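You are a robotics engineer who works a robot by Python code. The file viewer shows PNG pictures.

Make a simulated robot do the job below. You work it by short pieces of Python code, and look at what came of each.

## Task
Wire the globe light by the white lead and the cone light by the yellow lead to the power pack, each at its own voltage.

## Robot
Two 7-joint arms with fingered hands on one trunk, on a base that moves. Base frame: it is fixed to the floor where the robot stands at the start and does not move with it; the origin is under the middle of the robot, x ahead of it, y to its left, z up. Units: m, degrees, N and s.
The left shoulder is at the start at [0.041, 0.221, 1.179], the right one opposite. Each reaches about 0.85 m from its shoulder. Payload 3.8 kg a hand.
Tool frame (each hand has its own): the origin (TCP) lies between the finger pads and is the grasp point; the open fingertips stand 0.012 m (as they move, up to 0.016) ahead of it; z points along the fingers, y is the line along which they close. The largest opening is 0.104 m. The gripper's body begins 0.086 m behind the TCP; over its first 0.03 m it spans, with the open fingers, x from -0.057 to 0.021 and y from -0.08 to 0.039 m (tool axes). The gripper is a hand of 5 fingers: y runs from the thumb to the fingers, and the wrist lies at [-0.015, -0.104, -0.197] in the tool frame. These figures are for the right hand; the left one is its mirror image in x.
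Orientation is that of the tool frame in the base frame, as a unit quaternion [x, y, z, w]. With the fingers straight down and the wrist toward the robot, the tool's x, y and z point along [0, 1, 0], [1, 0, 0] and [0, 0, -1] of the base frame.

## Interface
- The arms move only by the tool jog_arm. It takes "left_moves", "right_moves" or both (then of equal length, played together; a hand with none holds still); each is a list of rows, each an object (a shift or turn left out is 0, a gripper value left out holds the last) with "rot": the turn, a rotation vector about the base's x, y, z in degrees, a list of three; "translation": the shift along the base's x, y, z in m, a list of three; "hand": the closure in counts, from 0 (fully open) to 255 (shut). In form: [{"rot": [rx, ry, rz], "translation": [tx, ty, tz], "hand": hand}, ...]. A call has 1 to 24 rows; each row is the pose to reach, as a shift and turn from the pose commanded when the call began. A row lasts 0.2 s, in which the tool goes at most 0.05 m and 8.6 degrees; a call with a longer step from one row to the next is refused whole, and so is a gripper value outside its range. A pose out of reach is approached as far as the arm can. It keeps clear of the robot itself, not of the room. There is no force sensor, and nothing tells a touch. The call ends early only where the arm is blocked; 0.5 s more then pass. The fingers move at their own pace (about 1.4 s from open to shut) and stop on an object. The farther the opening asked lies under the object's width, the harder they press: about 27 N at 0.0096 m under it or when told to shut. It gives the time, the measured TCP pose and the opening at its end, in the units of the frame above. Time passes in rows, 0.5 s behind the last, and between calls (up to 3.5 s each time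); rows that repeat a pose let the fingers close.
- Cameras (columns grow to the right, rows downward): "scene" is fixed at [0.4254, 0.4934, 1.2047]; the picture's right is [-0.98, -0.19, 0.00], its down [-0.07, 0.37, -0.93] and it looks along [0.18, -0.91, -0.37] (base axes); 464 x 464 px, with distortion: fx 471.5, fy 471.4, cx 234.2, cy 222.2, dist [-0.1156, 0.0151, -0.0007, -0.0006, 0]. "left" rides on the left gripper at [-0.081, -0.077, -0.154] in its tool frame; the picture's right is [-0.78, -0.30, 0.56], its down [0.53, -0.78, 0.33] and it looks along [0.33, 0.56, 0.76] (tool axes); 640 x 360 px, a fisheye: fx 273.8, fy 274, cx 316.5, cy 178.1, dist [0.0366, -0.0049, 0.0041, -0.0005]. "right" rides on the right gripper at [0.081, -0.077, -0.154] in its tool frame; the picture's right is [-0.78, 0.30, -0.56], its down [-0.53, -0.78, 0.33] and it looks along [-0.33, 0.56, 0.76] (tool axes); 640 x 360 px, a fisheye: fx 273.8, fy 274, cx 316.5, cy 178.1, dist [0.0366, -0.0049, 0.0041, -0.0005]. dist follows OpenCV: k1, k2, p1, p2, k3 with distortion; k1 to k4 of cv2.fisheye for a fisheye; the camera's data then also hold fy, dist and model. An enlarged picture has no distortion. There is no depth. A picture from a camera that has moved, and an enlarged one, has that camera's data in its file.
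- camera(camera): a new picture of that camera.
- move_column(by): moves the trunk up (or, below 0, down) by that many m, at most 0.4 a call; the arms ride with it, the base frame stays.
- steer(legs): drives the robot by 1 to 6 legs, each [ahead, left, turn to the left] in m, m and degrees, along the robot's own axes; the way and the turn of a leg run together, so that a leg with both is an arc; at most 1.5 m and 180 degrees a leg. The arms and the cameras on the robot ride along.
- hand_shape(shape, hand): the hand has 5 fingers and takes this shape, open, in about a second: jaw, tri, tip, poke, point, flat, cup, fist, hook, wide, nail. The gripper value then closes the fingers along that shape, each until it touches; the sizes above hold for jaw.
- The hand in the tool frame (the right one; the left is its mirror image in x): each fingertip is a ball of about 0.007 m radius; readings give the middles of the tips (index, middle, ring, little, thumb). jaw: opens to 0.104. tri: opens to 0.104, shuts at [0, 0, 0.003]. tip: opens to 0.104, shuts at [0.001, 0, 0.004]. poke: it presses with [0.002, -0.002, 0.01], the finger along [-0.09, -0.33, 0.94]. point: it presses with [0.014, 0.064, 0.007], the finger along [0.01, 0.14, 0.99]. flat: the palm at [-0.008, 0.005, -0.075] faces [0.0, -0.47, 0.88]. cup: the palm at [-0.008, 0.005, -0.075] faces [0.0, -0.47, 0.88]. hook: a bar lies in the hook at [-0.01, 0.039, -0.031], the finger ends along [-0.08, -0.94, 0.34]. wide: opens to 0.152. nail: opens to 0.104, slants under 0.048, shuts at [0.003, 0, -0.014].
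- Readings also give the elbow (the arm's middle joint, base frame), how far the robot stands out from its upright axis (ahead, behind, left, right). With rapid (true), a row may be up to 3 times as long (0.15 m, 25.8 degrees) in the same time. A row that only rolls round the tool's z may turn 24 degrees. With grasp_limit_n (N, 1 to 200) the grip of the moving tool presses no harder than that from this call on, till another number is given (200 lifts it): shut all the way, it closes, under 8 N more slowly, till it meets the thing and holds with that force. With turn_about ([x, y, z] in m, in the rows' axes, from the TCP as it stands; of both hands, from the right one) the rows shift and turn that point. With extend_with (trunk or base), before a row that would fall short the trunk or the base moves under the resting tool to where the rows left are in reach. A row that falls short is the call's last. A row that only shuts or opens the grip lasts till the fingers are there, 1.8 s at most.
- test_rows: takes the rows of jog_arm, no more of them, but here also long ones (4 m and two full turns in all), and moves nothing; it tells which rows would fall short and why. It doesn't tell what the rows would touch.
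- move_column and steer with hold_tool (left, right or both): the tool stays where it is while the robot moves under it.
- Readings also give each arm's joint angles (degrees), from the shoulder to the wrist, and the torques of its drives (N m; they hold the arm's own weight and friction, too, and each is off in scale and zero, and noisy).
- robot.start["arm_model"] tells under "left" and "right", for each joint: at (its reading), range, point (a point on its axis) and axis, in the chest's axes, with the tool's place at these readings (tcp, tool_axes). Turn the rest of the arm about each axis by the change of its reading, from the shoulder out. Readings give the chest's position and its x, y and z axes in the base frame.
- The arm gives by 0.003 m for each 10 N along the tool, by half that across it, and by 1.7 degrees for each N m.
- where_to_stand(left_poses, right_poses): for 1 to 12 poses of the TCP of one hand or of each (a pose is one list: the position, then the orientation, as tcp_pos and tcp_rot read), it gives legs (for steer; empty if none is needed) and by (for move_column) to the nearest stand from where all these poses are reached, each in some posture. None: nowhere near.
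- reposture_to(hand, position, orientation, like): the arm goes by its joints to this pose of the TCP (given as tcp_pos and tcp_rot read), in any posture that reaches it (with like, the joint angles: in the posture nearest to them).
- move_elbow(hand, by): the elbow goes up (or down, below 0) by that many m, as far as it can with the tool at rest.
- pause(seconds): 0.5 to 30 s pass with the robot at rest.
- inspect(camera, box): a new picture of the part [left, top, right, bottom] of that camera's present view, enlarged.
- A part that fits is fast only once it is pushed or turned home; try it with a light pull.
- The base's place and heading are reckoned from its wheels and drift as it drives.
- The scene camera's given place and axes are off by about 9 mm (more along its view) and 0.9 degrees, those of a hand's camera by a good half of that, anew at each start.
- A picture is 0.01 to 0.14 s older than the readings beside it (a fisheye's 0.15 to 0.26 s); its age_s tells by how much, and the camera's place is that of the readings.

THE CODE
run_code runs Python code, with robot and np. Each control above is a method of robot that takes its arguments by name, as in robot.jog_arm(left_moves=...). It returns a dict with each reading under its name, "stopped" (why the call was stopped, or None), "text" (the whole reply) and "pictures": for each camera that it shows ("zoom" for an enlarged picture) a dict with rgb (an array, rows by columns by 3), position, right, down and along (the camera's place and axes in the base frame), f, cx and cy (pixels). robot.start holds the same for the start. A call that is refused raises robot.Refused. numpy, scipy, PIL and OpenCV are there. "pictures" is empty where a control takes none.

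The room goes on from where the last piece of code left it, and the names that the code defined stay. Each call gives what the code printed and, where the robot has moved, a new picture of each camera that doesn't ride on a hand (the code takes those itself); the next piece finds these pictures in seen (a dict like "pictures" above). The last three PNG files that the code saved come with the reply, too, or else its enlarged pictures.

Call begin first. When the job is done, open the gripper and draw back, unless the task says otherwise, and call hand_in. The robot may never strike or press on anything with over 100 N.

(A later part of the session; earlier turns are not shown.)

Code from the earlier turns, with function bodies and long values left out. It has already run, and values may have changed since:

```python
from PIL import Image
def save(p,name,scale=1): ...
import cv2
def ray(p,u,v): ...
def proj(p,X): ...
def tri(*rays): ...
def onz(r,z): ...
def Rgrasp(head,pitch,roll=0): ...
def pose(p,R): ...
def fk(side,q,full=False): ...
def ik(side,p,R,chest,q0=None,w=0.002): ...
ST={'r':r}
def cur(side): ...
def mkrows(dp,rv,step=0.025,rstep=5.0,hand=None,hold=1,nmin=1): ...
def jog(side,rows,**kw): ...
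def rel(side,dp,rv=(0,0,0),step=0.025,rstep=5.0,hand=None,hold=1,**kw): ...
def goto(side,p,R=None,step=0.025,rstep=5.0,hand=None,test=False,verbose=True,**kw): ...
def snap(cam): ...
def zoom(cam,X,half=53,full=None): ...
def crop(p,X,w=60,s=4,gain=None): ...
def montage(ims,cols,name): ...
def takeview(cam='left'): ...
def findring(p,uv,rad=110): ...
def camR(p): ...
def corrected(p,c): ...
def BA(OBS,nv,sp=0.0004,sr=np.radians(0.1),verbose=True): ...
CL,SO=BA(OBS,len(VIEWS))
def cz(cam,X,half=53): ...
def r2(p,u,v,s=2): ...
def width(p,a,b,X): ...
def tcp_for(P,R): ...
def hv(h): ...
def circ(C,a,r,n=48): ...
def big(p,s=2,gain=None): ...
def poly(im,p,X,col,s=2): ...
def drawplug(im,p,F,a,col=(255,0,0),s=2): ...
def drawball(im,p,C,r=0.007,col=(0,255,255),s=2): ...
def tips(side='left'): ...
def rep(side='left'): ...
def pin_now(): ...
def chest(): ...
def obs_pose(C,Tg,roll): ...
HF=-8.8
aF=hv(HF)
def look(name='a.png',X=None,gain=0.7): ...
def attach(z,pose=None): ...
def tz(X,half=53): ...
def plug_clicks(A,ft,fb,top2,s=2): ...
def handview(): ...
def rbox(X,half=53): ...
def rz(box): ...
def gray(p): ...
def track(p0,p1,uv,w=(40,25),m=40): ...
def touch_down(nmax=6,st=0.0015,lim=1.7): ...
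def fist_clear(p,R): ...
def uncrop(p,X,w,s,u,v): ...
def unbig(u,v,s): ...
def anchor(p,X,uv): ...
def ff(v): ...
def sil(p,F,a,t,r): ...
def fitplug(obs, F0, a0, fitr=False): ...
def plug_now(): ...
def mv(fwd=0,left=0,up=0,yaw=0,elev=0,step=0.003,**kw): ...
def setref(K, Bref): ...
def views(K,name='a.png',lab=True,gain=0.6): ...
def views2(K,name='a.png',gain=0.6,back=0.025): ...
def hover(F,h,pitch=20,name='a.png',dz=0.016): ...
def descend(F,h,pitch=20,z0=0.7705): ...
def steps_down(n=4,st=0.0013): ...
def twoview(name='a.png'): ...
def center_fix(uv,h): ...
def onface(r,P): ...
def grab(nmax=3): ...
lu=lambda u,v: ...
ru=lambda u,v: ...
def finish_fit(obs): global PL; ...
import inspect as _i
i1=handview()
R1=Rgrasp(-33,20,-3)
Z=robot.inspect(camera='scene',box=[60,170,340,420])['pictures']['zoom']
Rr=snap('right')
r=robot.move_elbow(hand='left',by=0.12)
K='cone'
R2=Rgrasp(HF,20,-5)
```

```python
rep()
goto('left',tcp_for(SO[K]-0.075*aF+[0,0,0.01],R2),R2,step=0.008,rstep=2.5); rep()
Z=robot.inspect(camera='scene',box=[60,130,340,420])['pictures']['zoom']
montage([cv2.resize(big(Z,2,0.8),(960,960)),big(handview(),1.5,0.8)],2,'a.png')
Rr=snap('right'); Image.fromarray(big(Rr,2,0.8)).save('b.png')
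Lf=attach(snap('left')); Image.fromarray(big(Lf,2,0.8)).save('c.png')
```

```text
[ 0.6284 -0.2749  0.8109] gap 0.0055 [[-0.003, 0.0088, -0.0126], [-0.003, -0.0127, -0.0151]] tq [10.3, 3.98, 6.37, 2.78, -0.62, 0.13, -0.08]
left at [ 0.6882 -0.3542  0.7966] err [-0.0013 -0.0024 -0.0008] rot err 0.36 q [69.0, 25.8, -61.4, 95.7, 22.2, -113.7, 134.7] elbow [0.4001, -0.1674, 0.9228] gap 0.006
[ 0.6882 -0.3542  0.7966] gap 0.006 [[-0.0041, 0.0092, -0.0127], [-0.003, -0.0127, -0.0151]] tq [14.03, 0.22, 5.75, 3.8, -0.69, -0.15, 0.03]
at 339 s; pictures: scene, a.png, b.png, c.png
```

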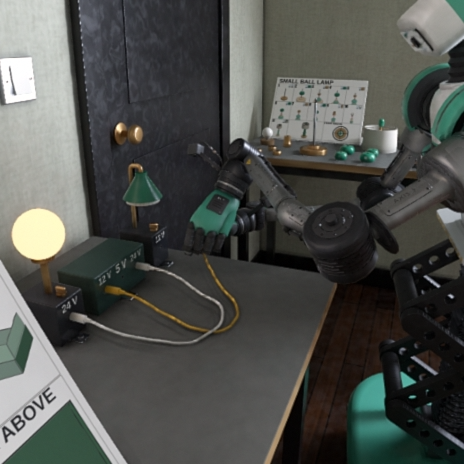

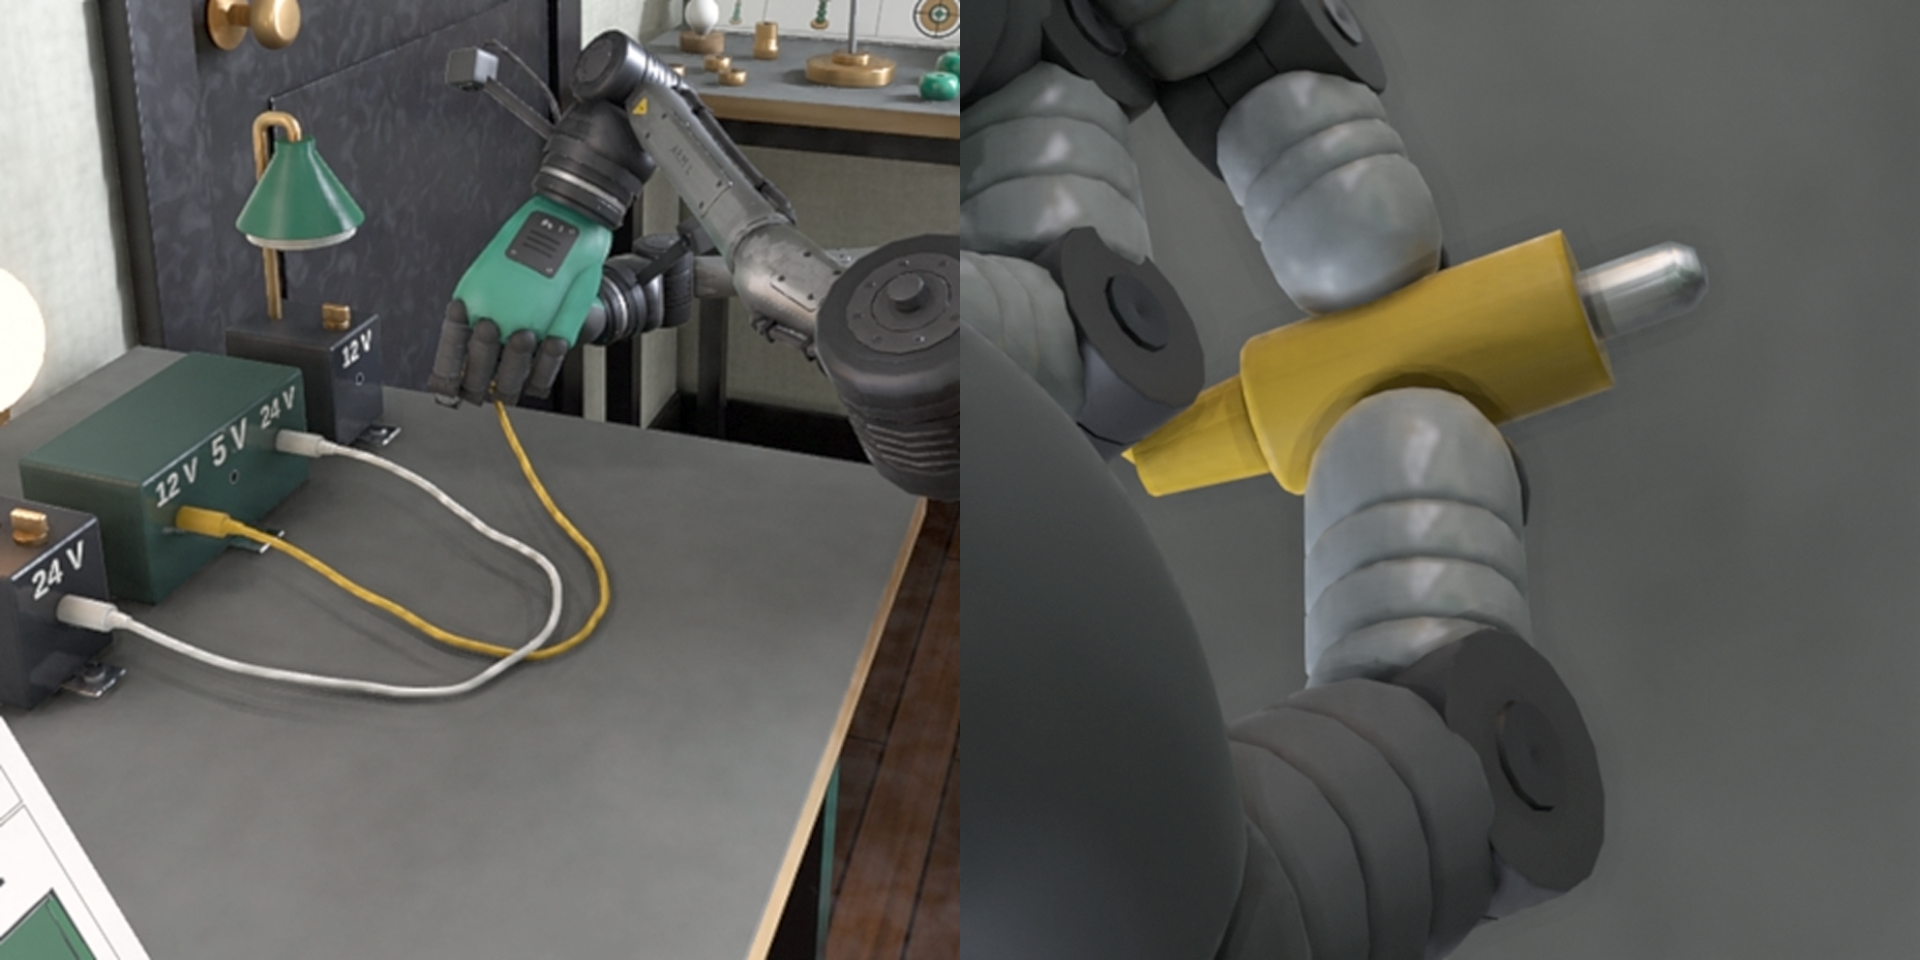

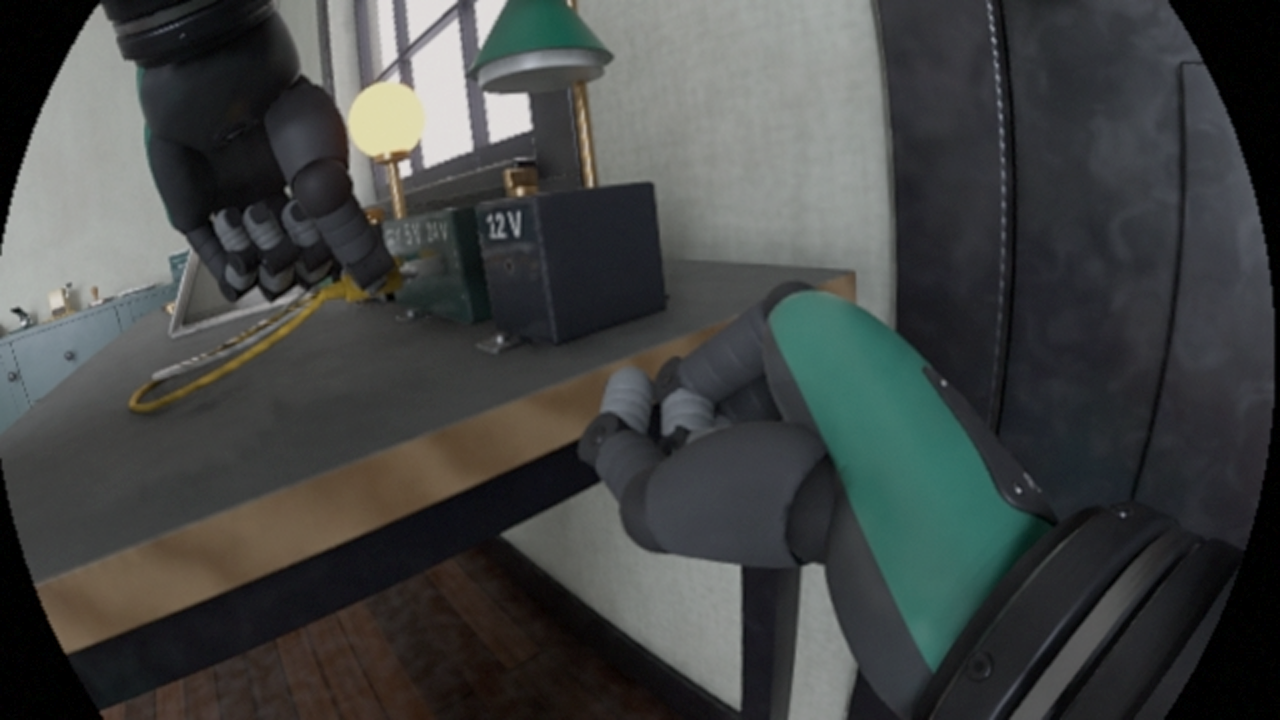

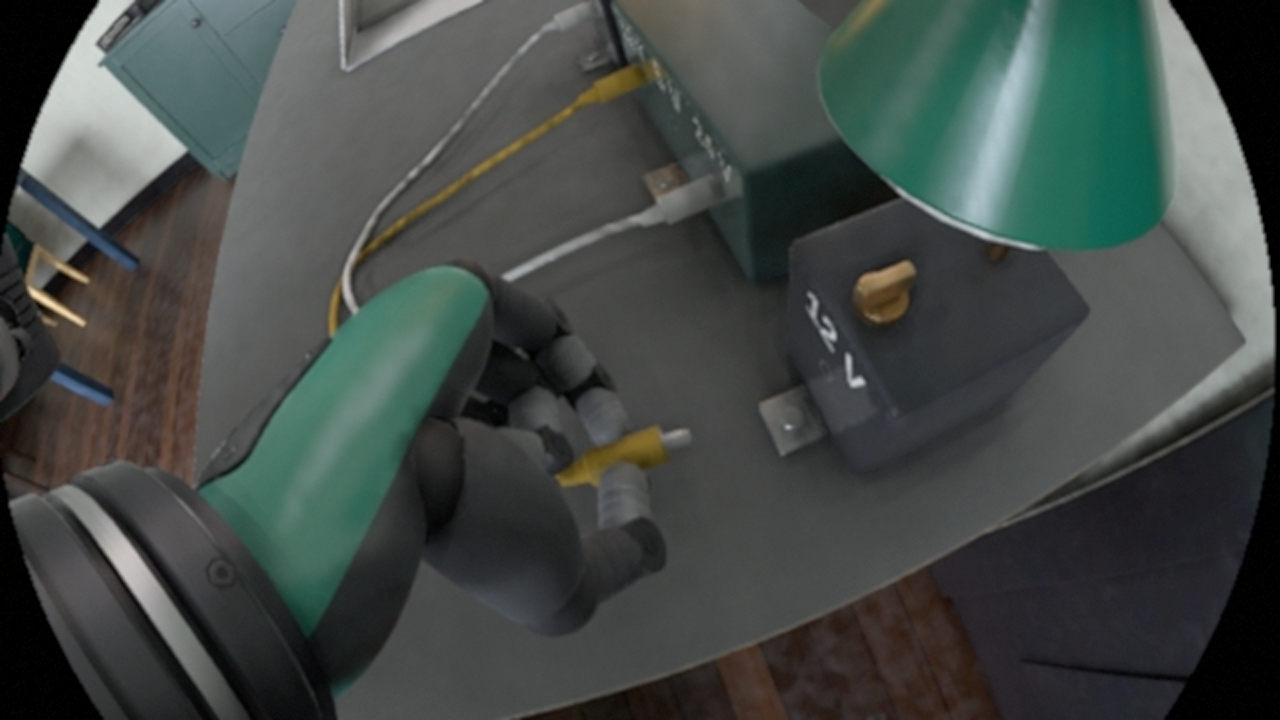

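```python
r=robot.move_elbow(hand='left',by=0.08); ST['r']=r; print(r['stopped'],r['left_joint angles'],r['left_elbow'],cur('left')[0],r['left_finger_gap'])
goto('left',tcp_for(SO[K]-0.056*aF,R2),R2,step=0.005,rstep=2.5); rep()
Xc=SO[K]-0.02*aF; Xr=Xc-[0,0,0.009]; B=cz('right',Xc); S=tz(Xc)
montage([big(S,1.5,0.6),crop(B,Xr,120,4,0.6)],2,'a.png')
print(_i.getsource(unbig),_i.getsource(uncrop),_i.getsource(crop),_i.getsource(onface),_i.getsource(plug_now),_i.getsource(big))
```

```text
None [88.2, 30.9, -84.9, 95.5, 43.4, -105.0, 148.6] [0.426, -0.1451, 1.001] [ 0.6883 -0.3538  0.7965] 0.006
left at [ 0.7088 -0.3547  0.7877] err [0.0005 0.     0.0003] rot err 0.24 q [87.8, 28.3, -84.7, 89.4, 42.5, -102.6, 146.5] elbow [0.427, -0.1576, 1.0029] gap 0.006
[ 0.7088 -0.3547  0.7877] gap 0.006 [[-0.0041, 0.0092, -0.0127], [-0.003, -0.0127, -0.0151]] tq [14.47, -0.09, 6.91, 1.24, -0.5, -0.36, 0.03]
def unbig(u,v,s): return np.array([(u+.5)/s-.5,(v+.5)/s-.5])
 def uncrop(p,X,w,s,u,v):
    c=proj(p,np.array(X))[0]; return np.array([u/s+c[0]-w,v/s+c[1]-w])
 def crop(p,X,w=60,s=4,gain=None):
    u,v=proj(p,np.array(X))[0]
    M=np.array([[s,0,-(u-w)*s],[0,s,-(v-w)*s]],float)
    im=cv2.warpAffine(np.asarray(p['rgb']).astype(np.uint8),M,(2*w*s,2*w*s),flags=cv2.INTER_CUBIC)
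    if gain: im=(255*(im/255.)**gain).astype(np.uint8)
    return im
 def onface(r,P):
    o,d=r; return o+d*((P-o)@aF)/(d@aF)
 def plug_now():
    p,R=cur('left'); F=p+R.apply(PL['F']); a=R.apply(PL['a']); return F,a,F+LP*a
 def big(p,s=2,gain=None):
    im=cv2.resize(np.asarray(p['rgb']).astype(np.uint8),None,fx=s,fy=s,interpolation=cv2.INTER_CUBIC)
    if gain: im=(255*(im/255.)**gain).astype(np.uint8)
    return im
at 342 s; pictures: scene, a.png
```

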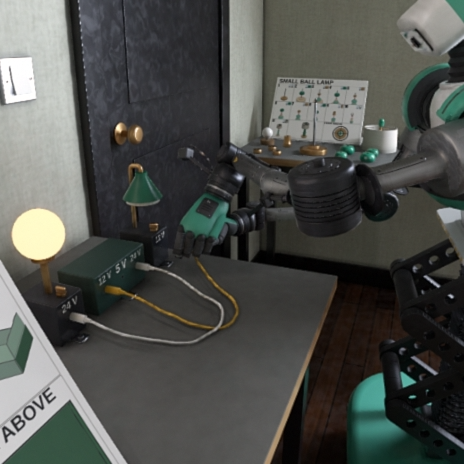

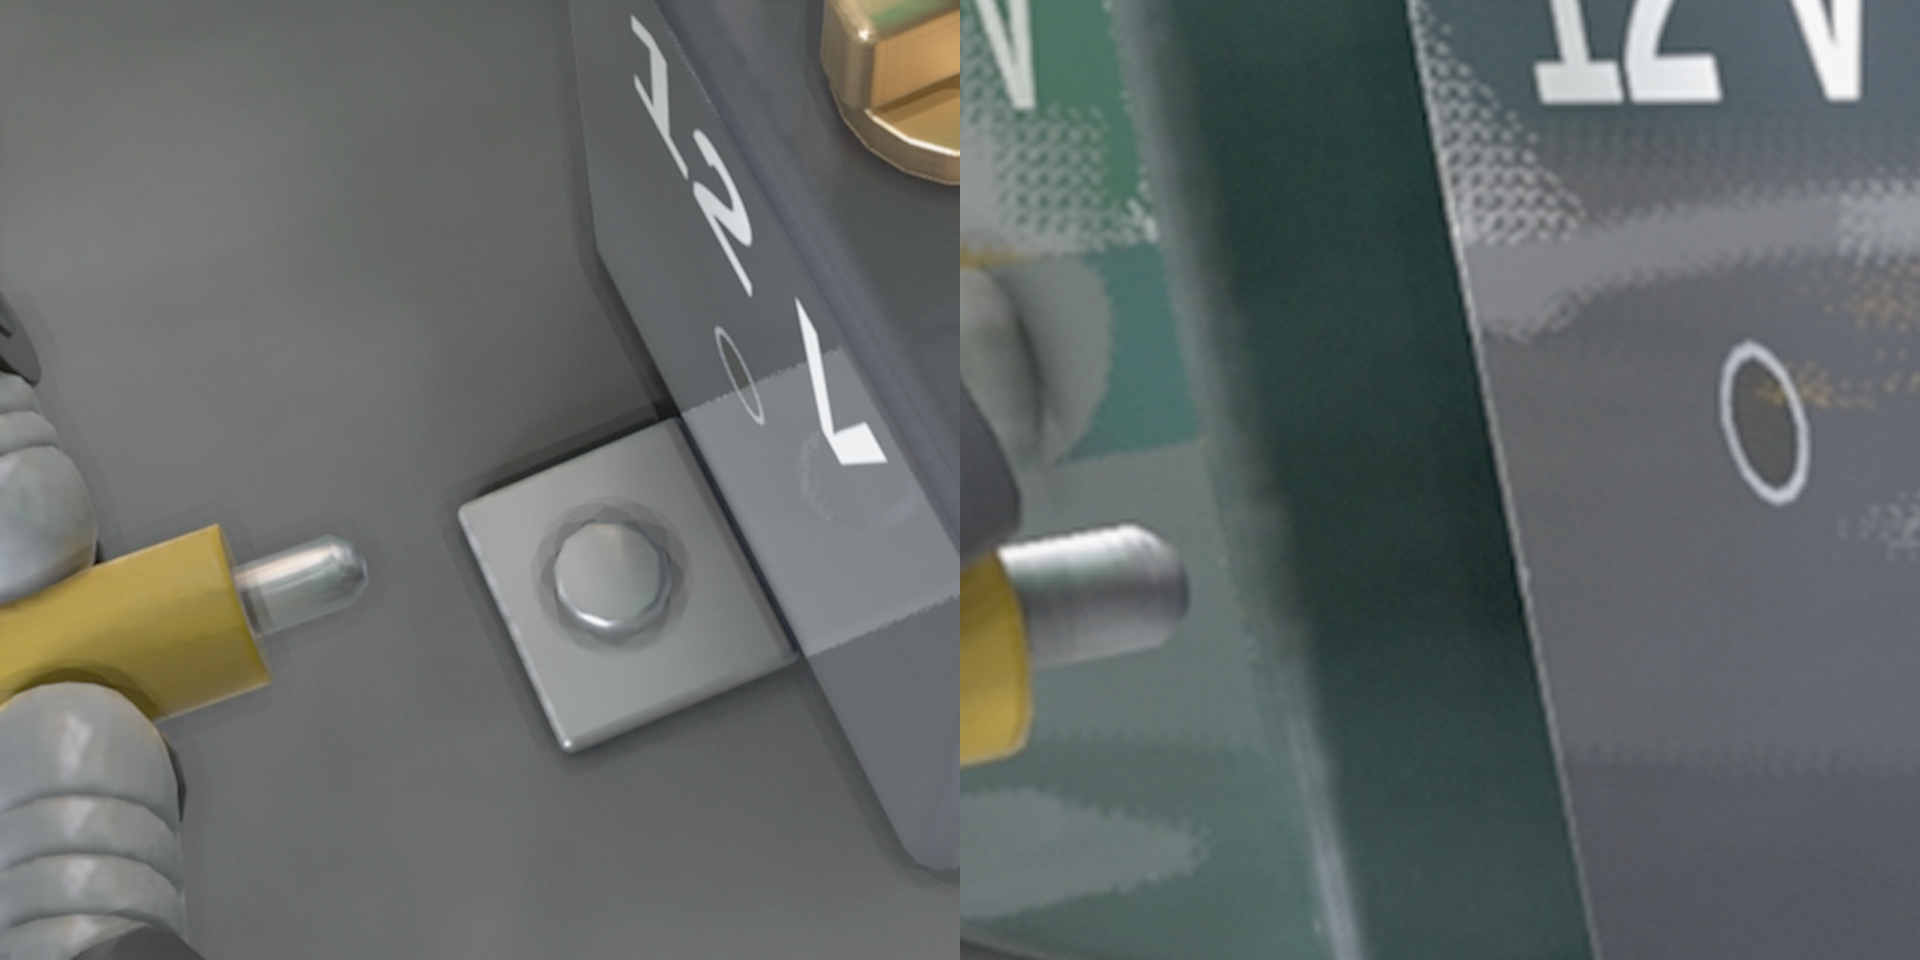

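```python
Xr2=SO[K]-0.05*aF-[0,0,0.009]; H=handview()
montage([big(H,1.5,0.6),crop(B,Xr2,160,3,0.6)],2,'a.png')
```

```text
at 342 s; pictures: a.png
```

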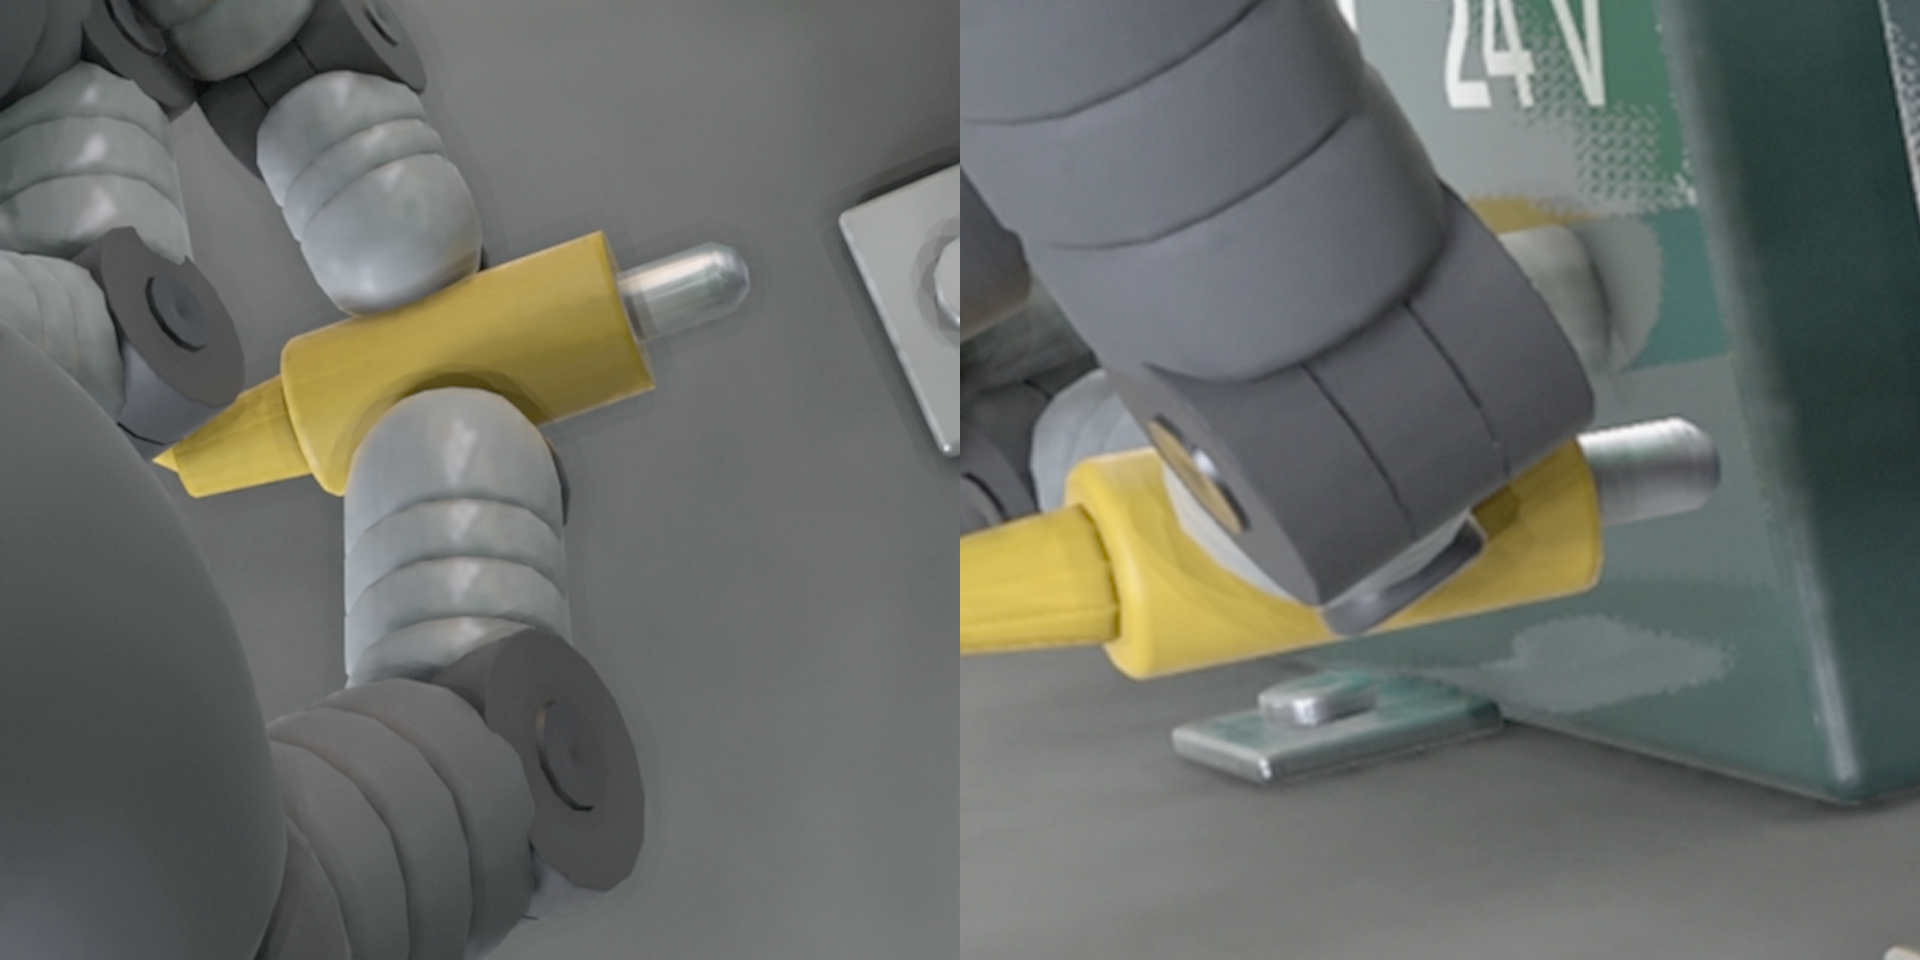

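```python
Sa=anchor(S,SO[K],unbig(740,375,1.5)); Ba=anchor(B,SO[K],uncrop(B,Xr,120,4,1765-960,423))
print('anchor shifts',ff(Sa['position']-S['position'])*1000,ff(Ba['position']-B['position'])*1000)
Ha=dict(H); Ha['position']=H['position']+Sa['position']-S['position']
uL=lambda u,v: unbig(u,v,1.5); uB=lambda u,v: uncrop(B,Xr2,160,3,u-960,v)
obs=[(Ha,'side',uL(*c)) for c in [(598,232),(490,267),(300,336),(654,386),(552,422),(341,494)]]
obs+=[(Ha,'pin',uL(*c)) for c in [(620,273),(700,246),(647,339),(725,310)]]
obs+=[(Ha,'F',uL(628,309)),(Ha,'T',uL(744,269))]
obs+=[(Ba,'side',uB(*c)) for c in [(1150,678),(1300,648),(1450,618),(1575,592),(1100,457),(1150,448)]]
obs+=[(Ba,'pin',uB(*c)) for c in [(1590,432),(1665,418),(1610,523),(1685,509)]]
obs+=[(Ba,'T',uB(1708,458))]
t,hd,el=finish_fit(obs); print(t,hd,el)
```

```text
anchor shifts [-1.1478  1.508   0.3381] [ 2.5693 -0.1587  9.4529]
head -11.7 elev -0.7 dims [0.0062 0.0027 0.0088] rms mm 0.09
tip [-31.3278  -1.8074  -1.2401] pinch [-55.5058   0.1095   0.3458]
{'F': array([-0.0173, -0.0039, -0.0064]), 'a': array([-0.9331, -0.0529,  0.3558])}
[-31.3278  -1.8074  -1.2401] -11.680037760085684 -0.6968245428040746
at 342 s; pictures: none, as the robot has not moved
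```

```python
mv(-t[0]-11,-t[1],-t[2],yaw=HF-hd,elev=-el); rep(); print(ST['r']['left_joint angles'],ff(plug_now()[2]-SO[K])*1000)
Lz,Bc=views(K,'a.png')
Z=robot.inspect(camera='scene',box=[110,130,260,280])['pictures']['zoom']; Image.fromarray(big(Z,2,0.8)).save('b.png')
```

```text
[ 0.7275 -0.3567  0.7888] gap 0.006 [[-0.0041, 0.0092, -0.0127], [-0.003, -0.0127, -0.0151]] tq [15.84, -0.39, 6.54, 1.35, -0.67, -0.27, -0.03]
[88.1, 24.7, -84.3, 82.8, 41.7, -102.1, 146.2] [-11.188   -1.5092  -0.2568]
at 343 s; pictures: scene, a.png, b.png
```

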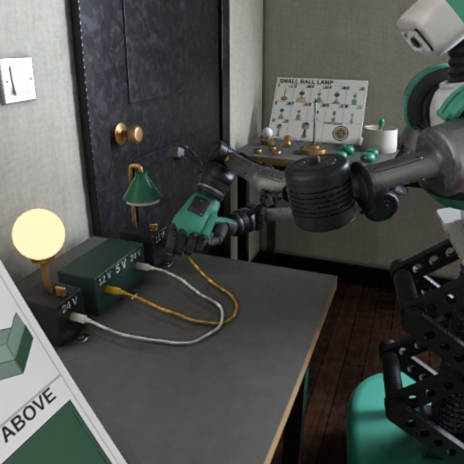

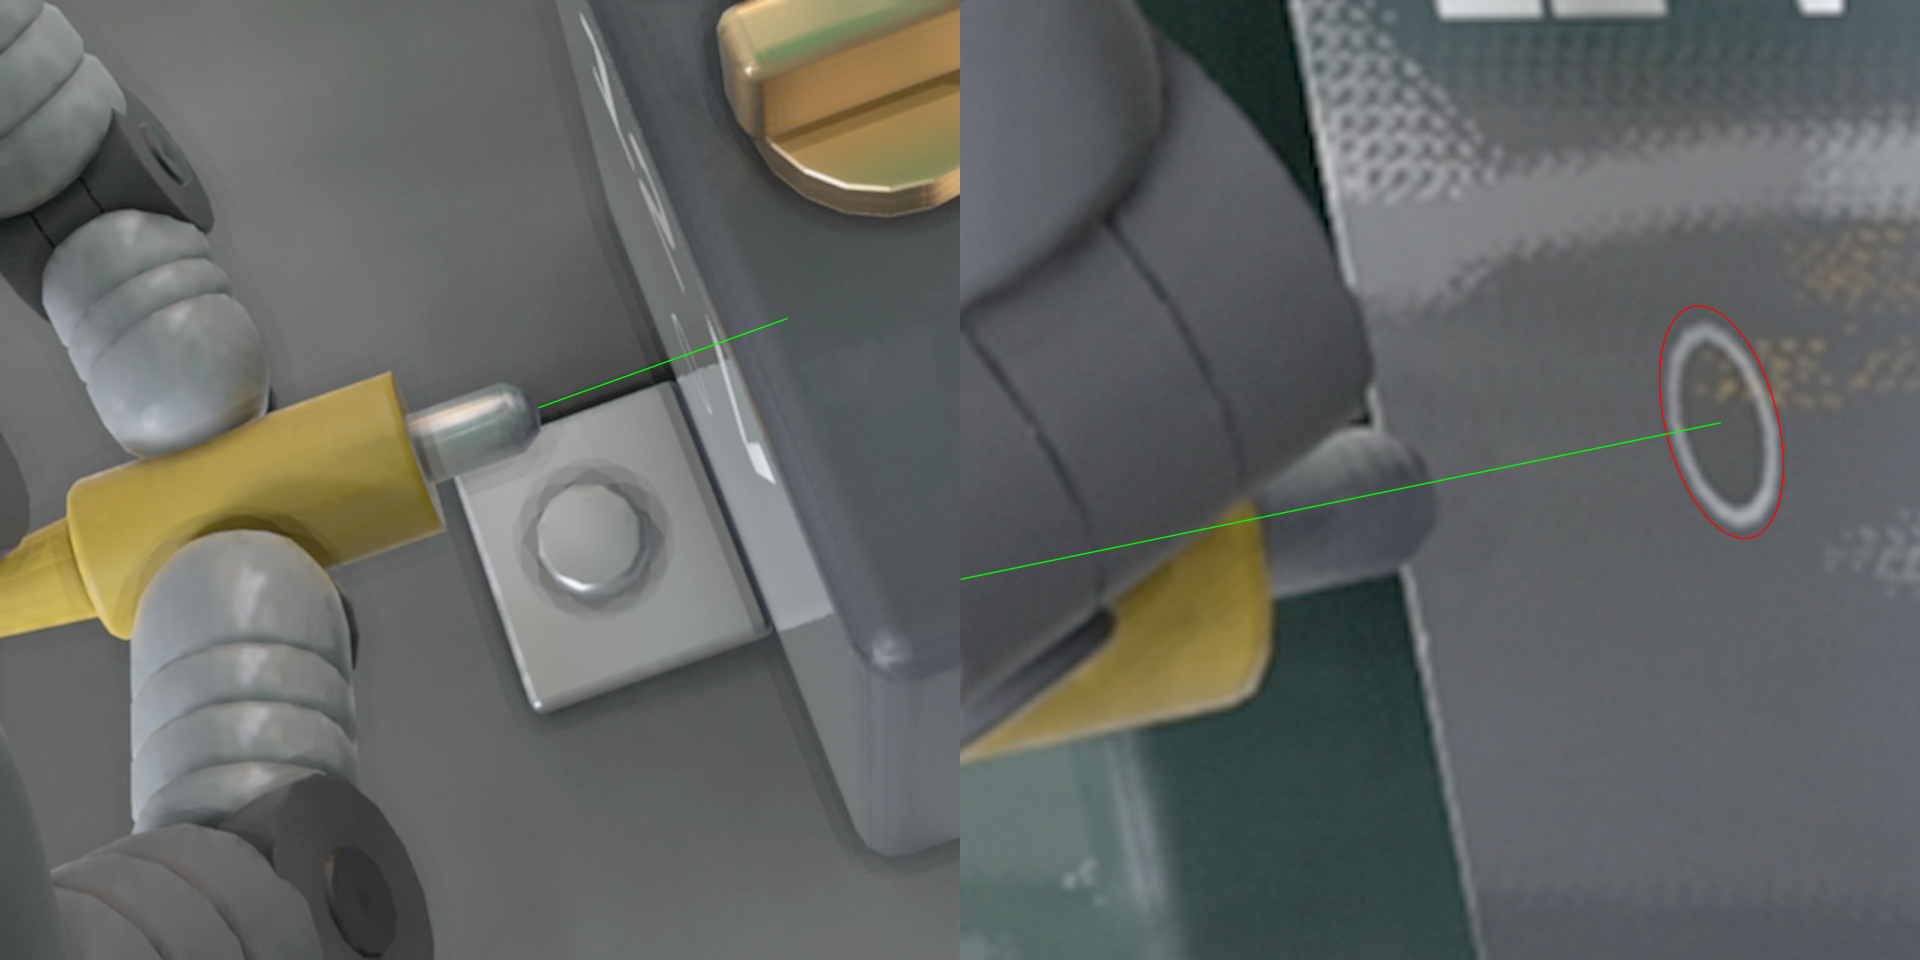

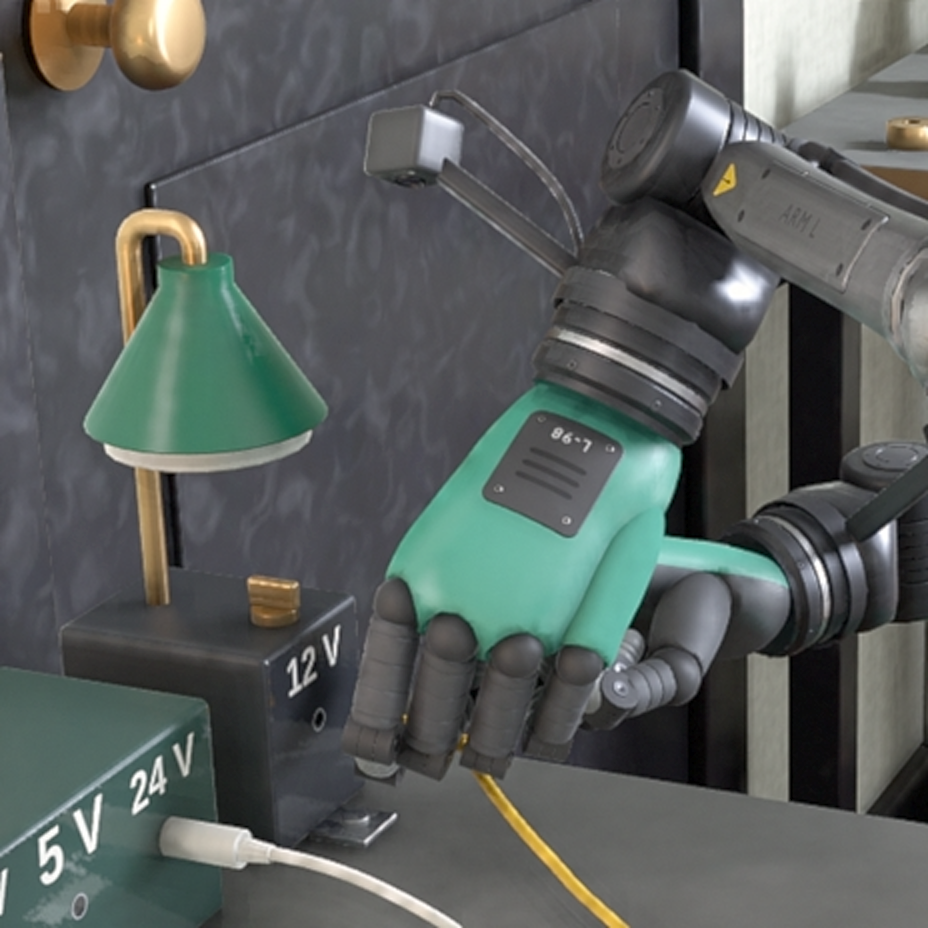

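```python
mv(7.5,-0.8,0.35,step=0.002); rep(); print(ff(plug_now()[2]-SO[K])*1000)
Lz,Bc=views(K,'a.png')
```

```text
[ 0.7364 -0.3566  0.7896] gap 0.006 [[-0.0041, 0.0092, -0.0127], [-0.003, -0.0127, -0.0151]] tq [15.95, -0.68, 6.74, 1.24, -0.65, -0.24, -0.06]
[-2.408  -0.0488  0.5432]
at 345 s; pictures: scene, a.png
```

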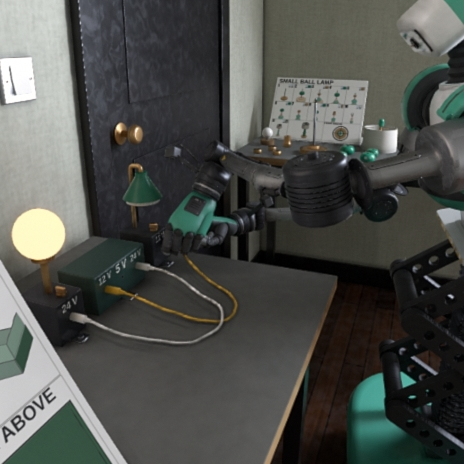

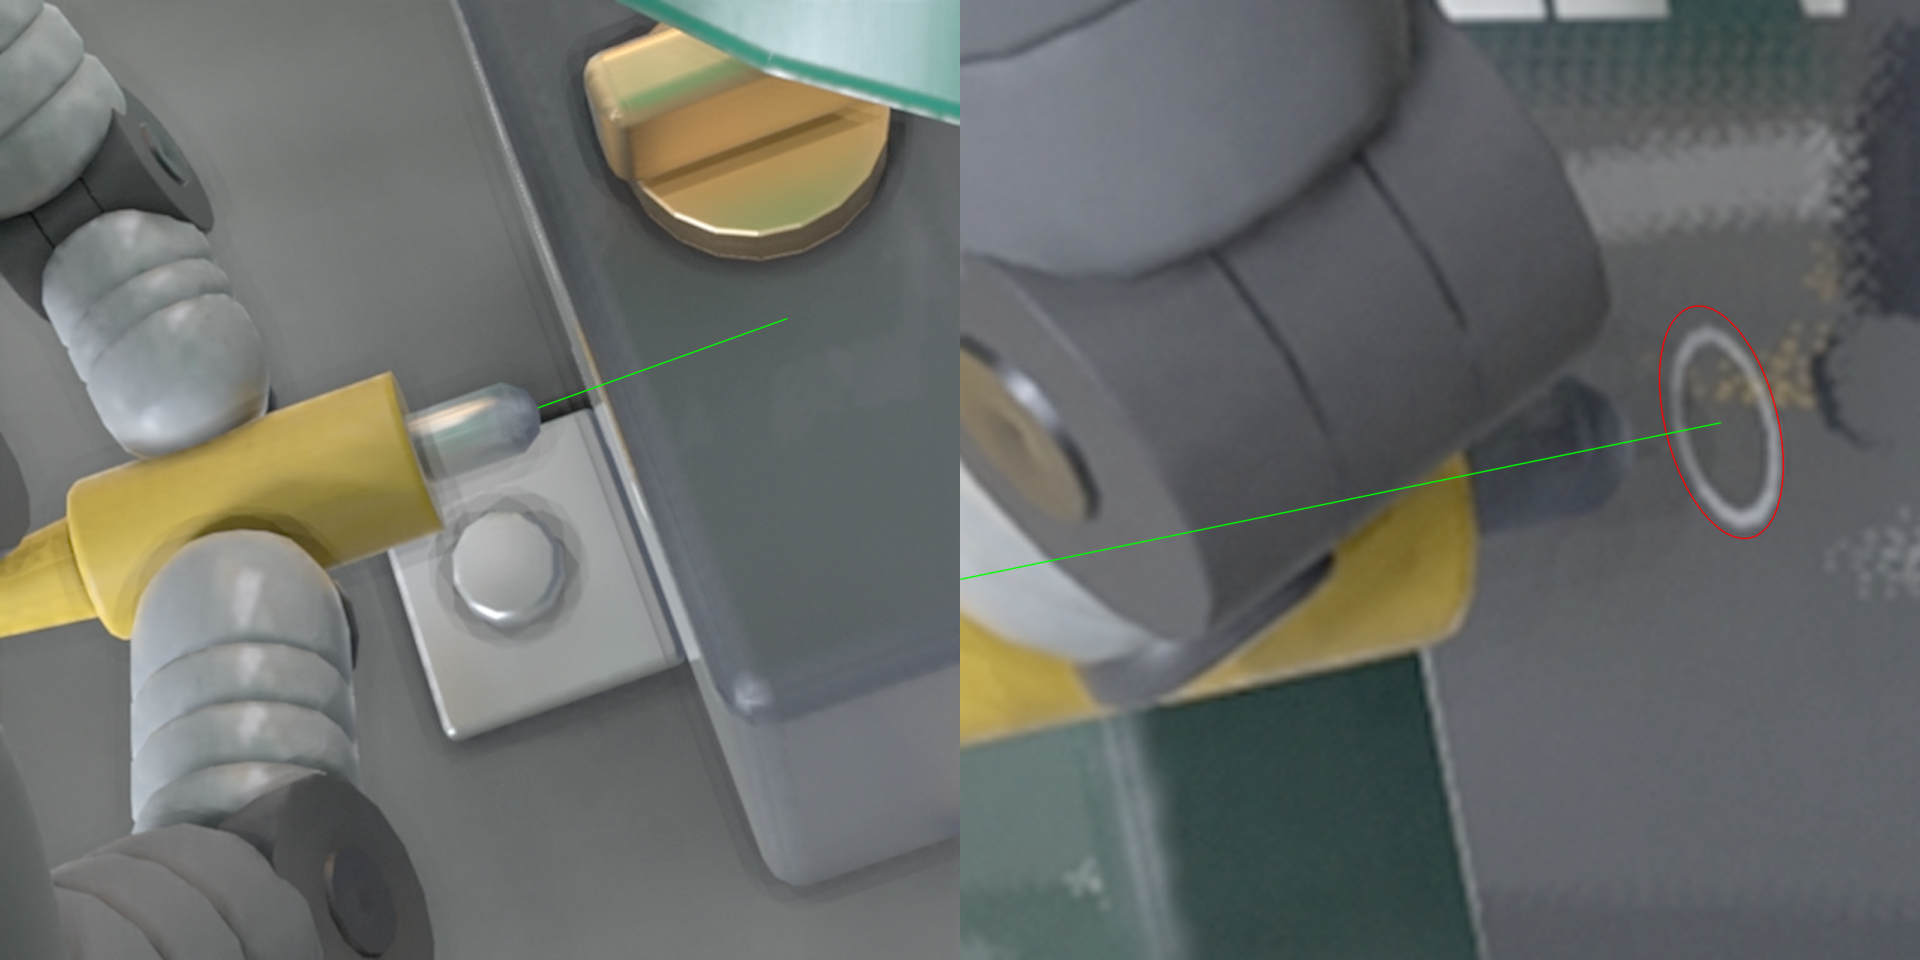

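```python
mv(5.5,-0.5,-0.2,step=0.0015); rep(); print(ff(plug_now()[2]-SO[K])*1000)
Lz,Bc=views(K,'a.png')
```

```text
[ 0.7408 -0.3593  0.7879] gap 0.0066 [[-0.004, 0.0092, -0.0141], [-0.0011, -0.0122, -0.0142]] tq [16.22, -0.12, 6.73, 1.56, -0.9, 0.02, 0.04]
[ 2.3275 -2.11   -1.1211]
at 346 s; pictures: scene, a.png
```

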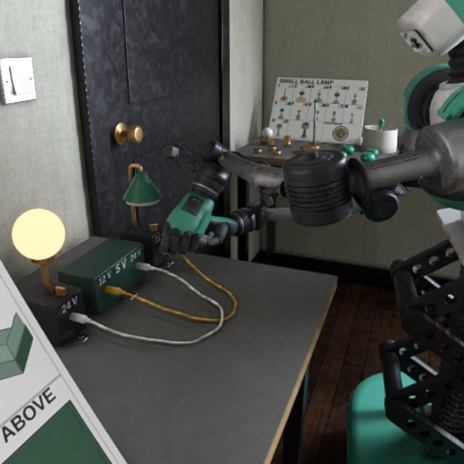

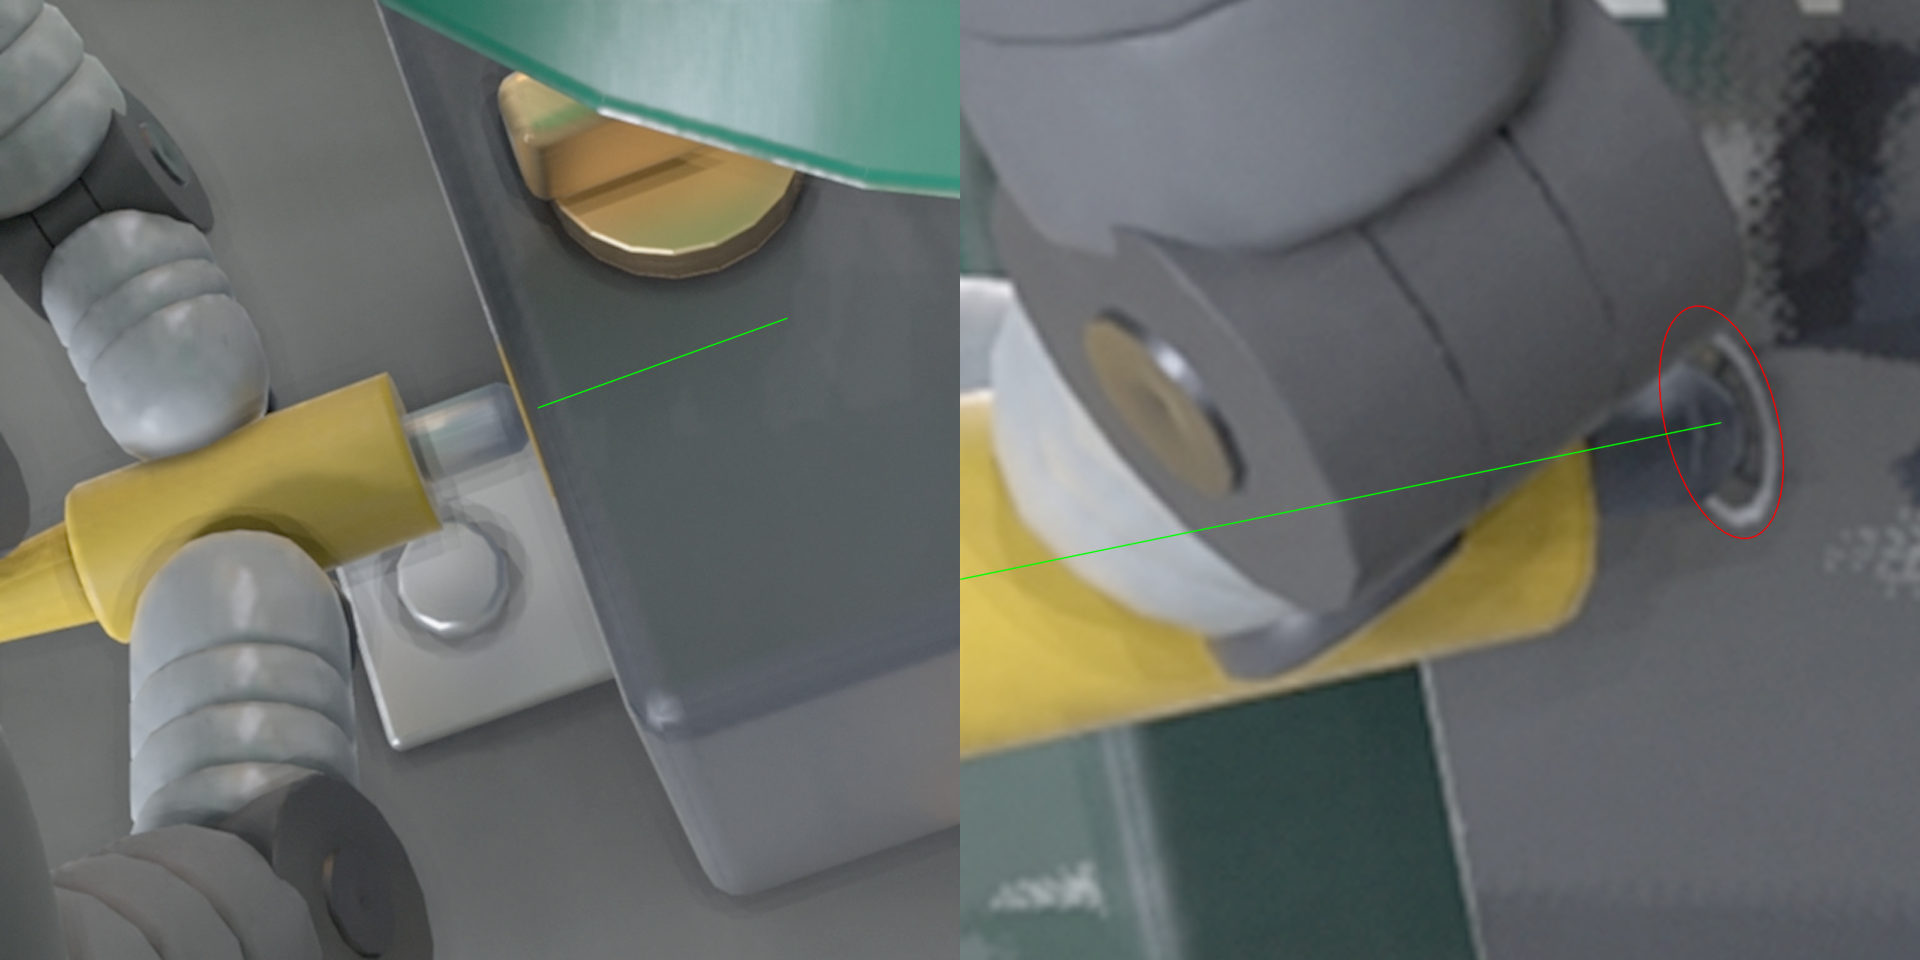

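```python
jog('left',[{'hand':255}],grasp_limit_n=8); rep()
mv(3.5,0,0,step=0.001); rep(); print(ff(plug_now()[2]-SO[K])*1000)
Lz,Bc=views(K,'a.png')
```

```text
[ 0.7416 -0.3586  0.7893] gap 0.0063 [[-0.004, 0.0092, -0.0141], [-0.0011, -0.0122, -0.0142]] tq [16.28, -0.77, 6.41, 1.31, -0.77, -0.08, -0.02]
[ 0.7429 -0.3603  0.7892] gap 0.0057 [[-0.0041, 0.0077, -0.0136], [-0.0011, -0.0122, -0.0142]] tq [16.43, -0.31, 6.75, 1.09, -1.24, 0.28, 0.13]
[ 4.5792 -2.5936  0.1686]
at 347 s; pictures: scene, a.png
```

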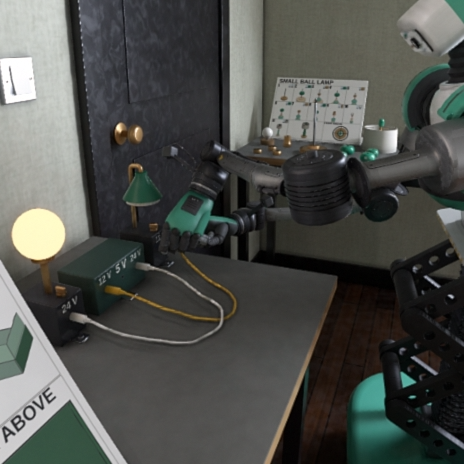

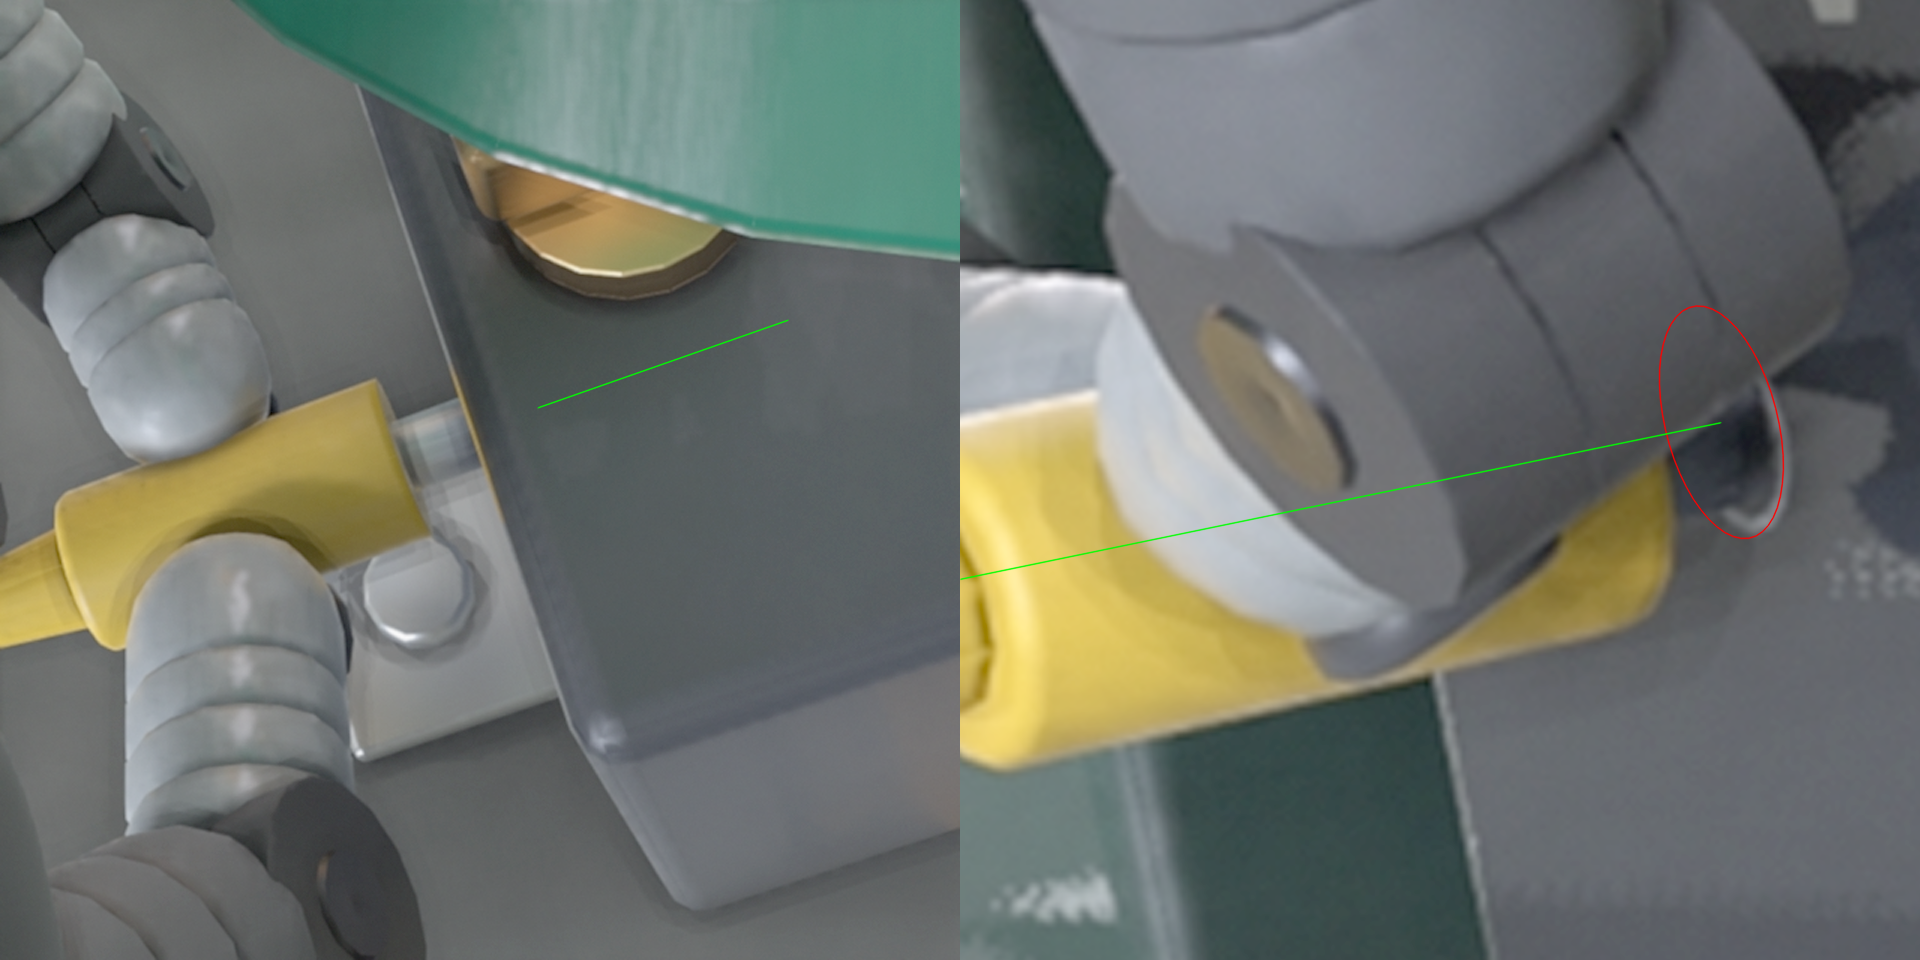

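```python
mv(3,0,0,step=0.001); rep(); print(ff(plug_now()[2]-SO[K])*1000)
views2(K,'a.png')
```

```text
[ 0.7446 -0.3602  0.7896] gap 0.0057 [[-0.0038, 0.0089, -0.0131], [-0.0011, -0.0122, -0.0142]] tq [17.19, -0.2, 7.1, 0.37, -1.57, 0.68, 0.13]
[ 6.2644 -2.2183  0.533 ]
at 348 s; pictures: scene, a.png
```

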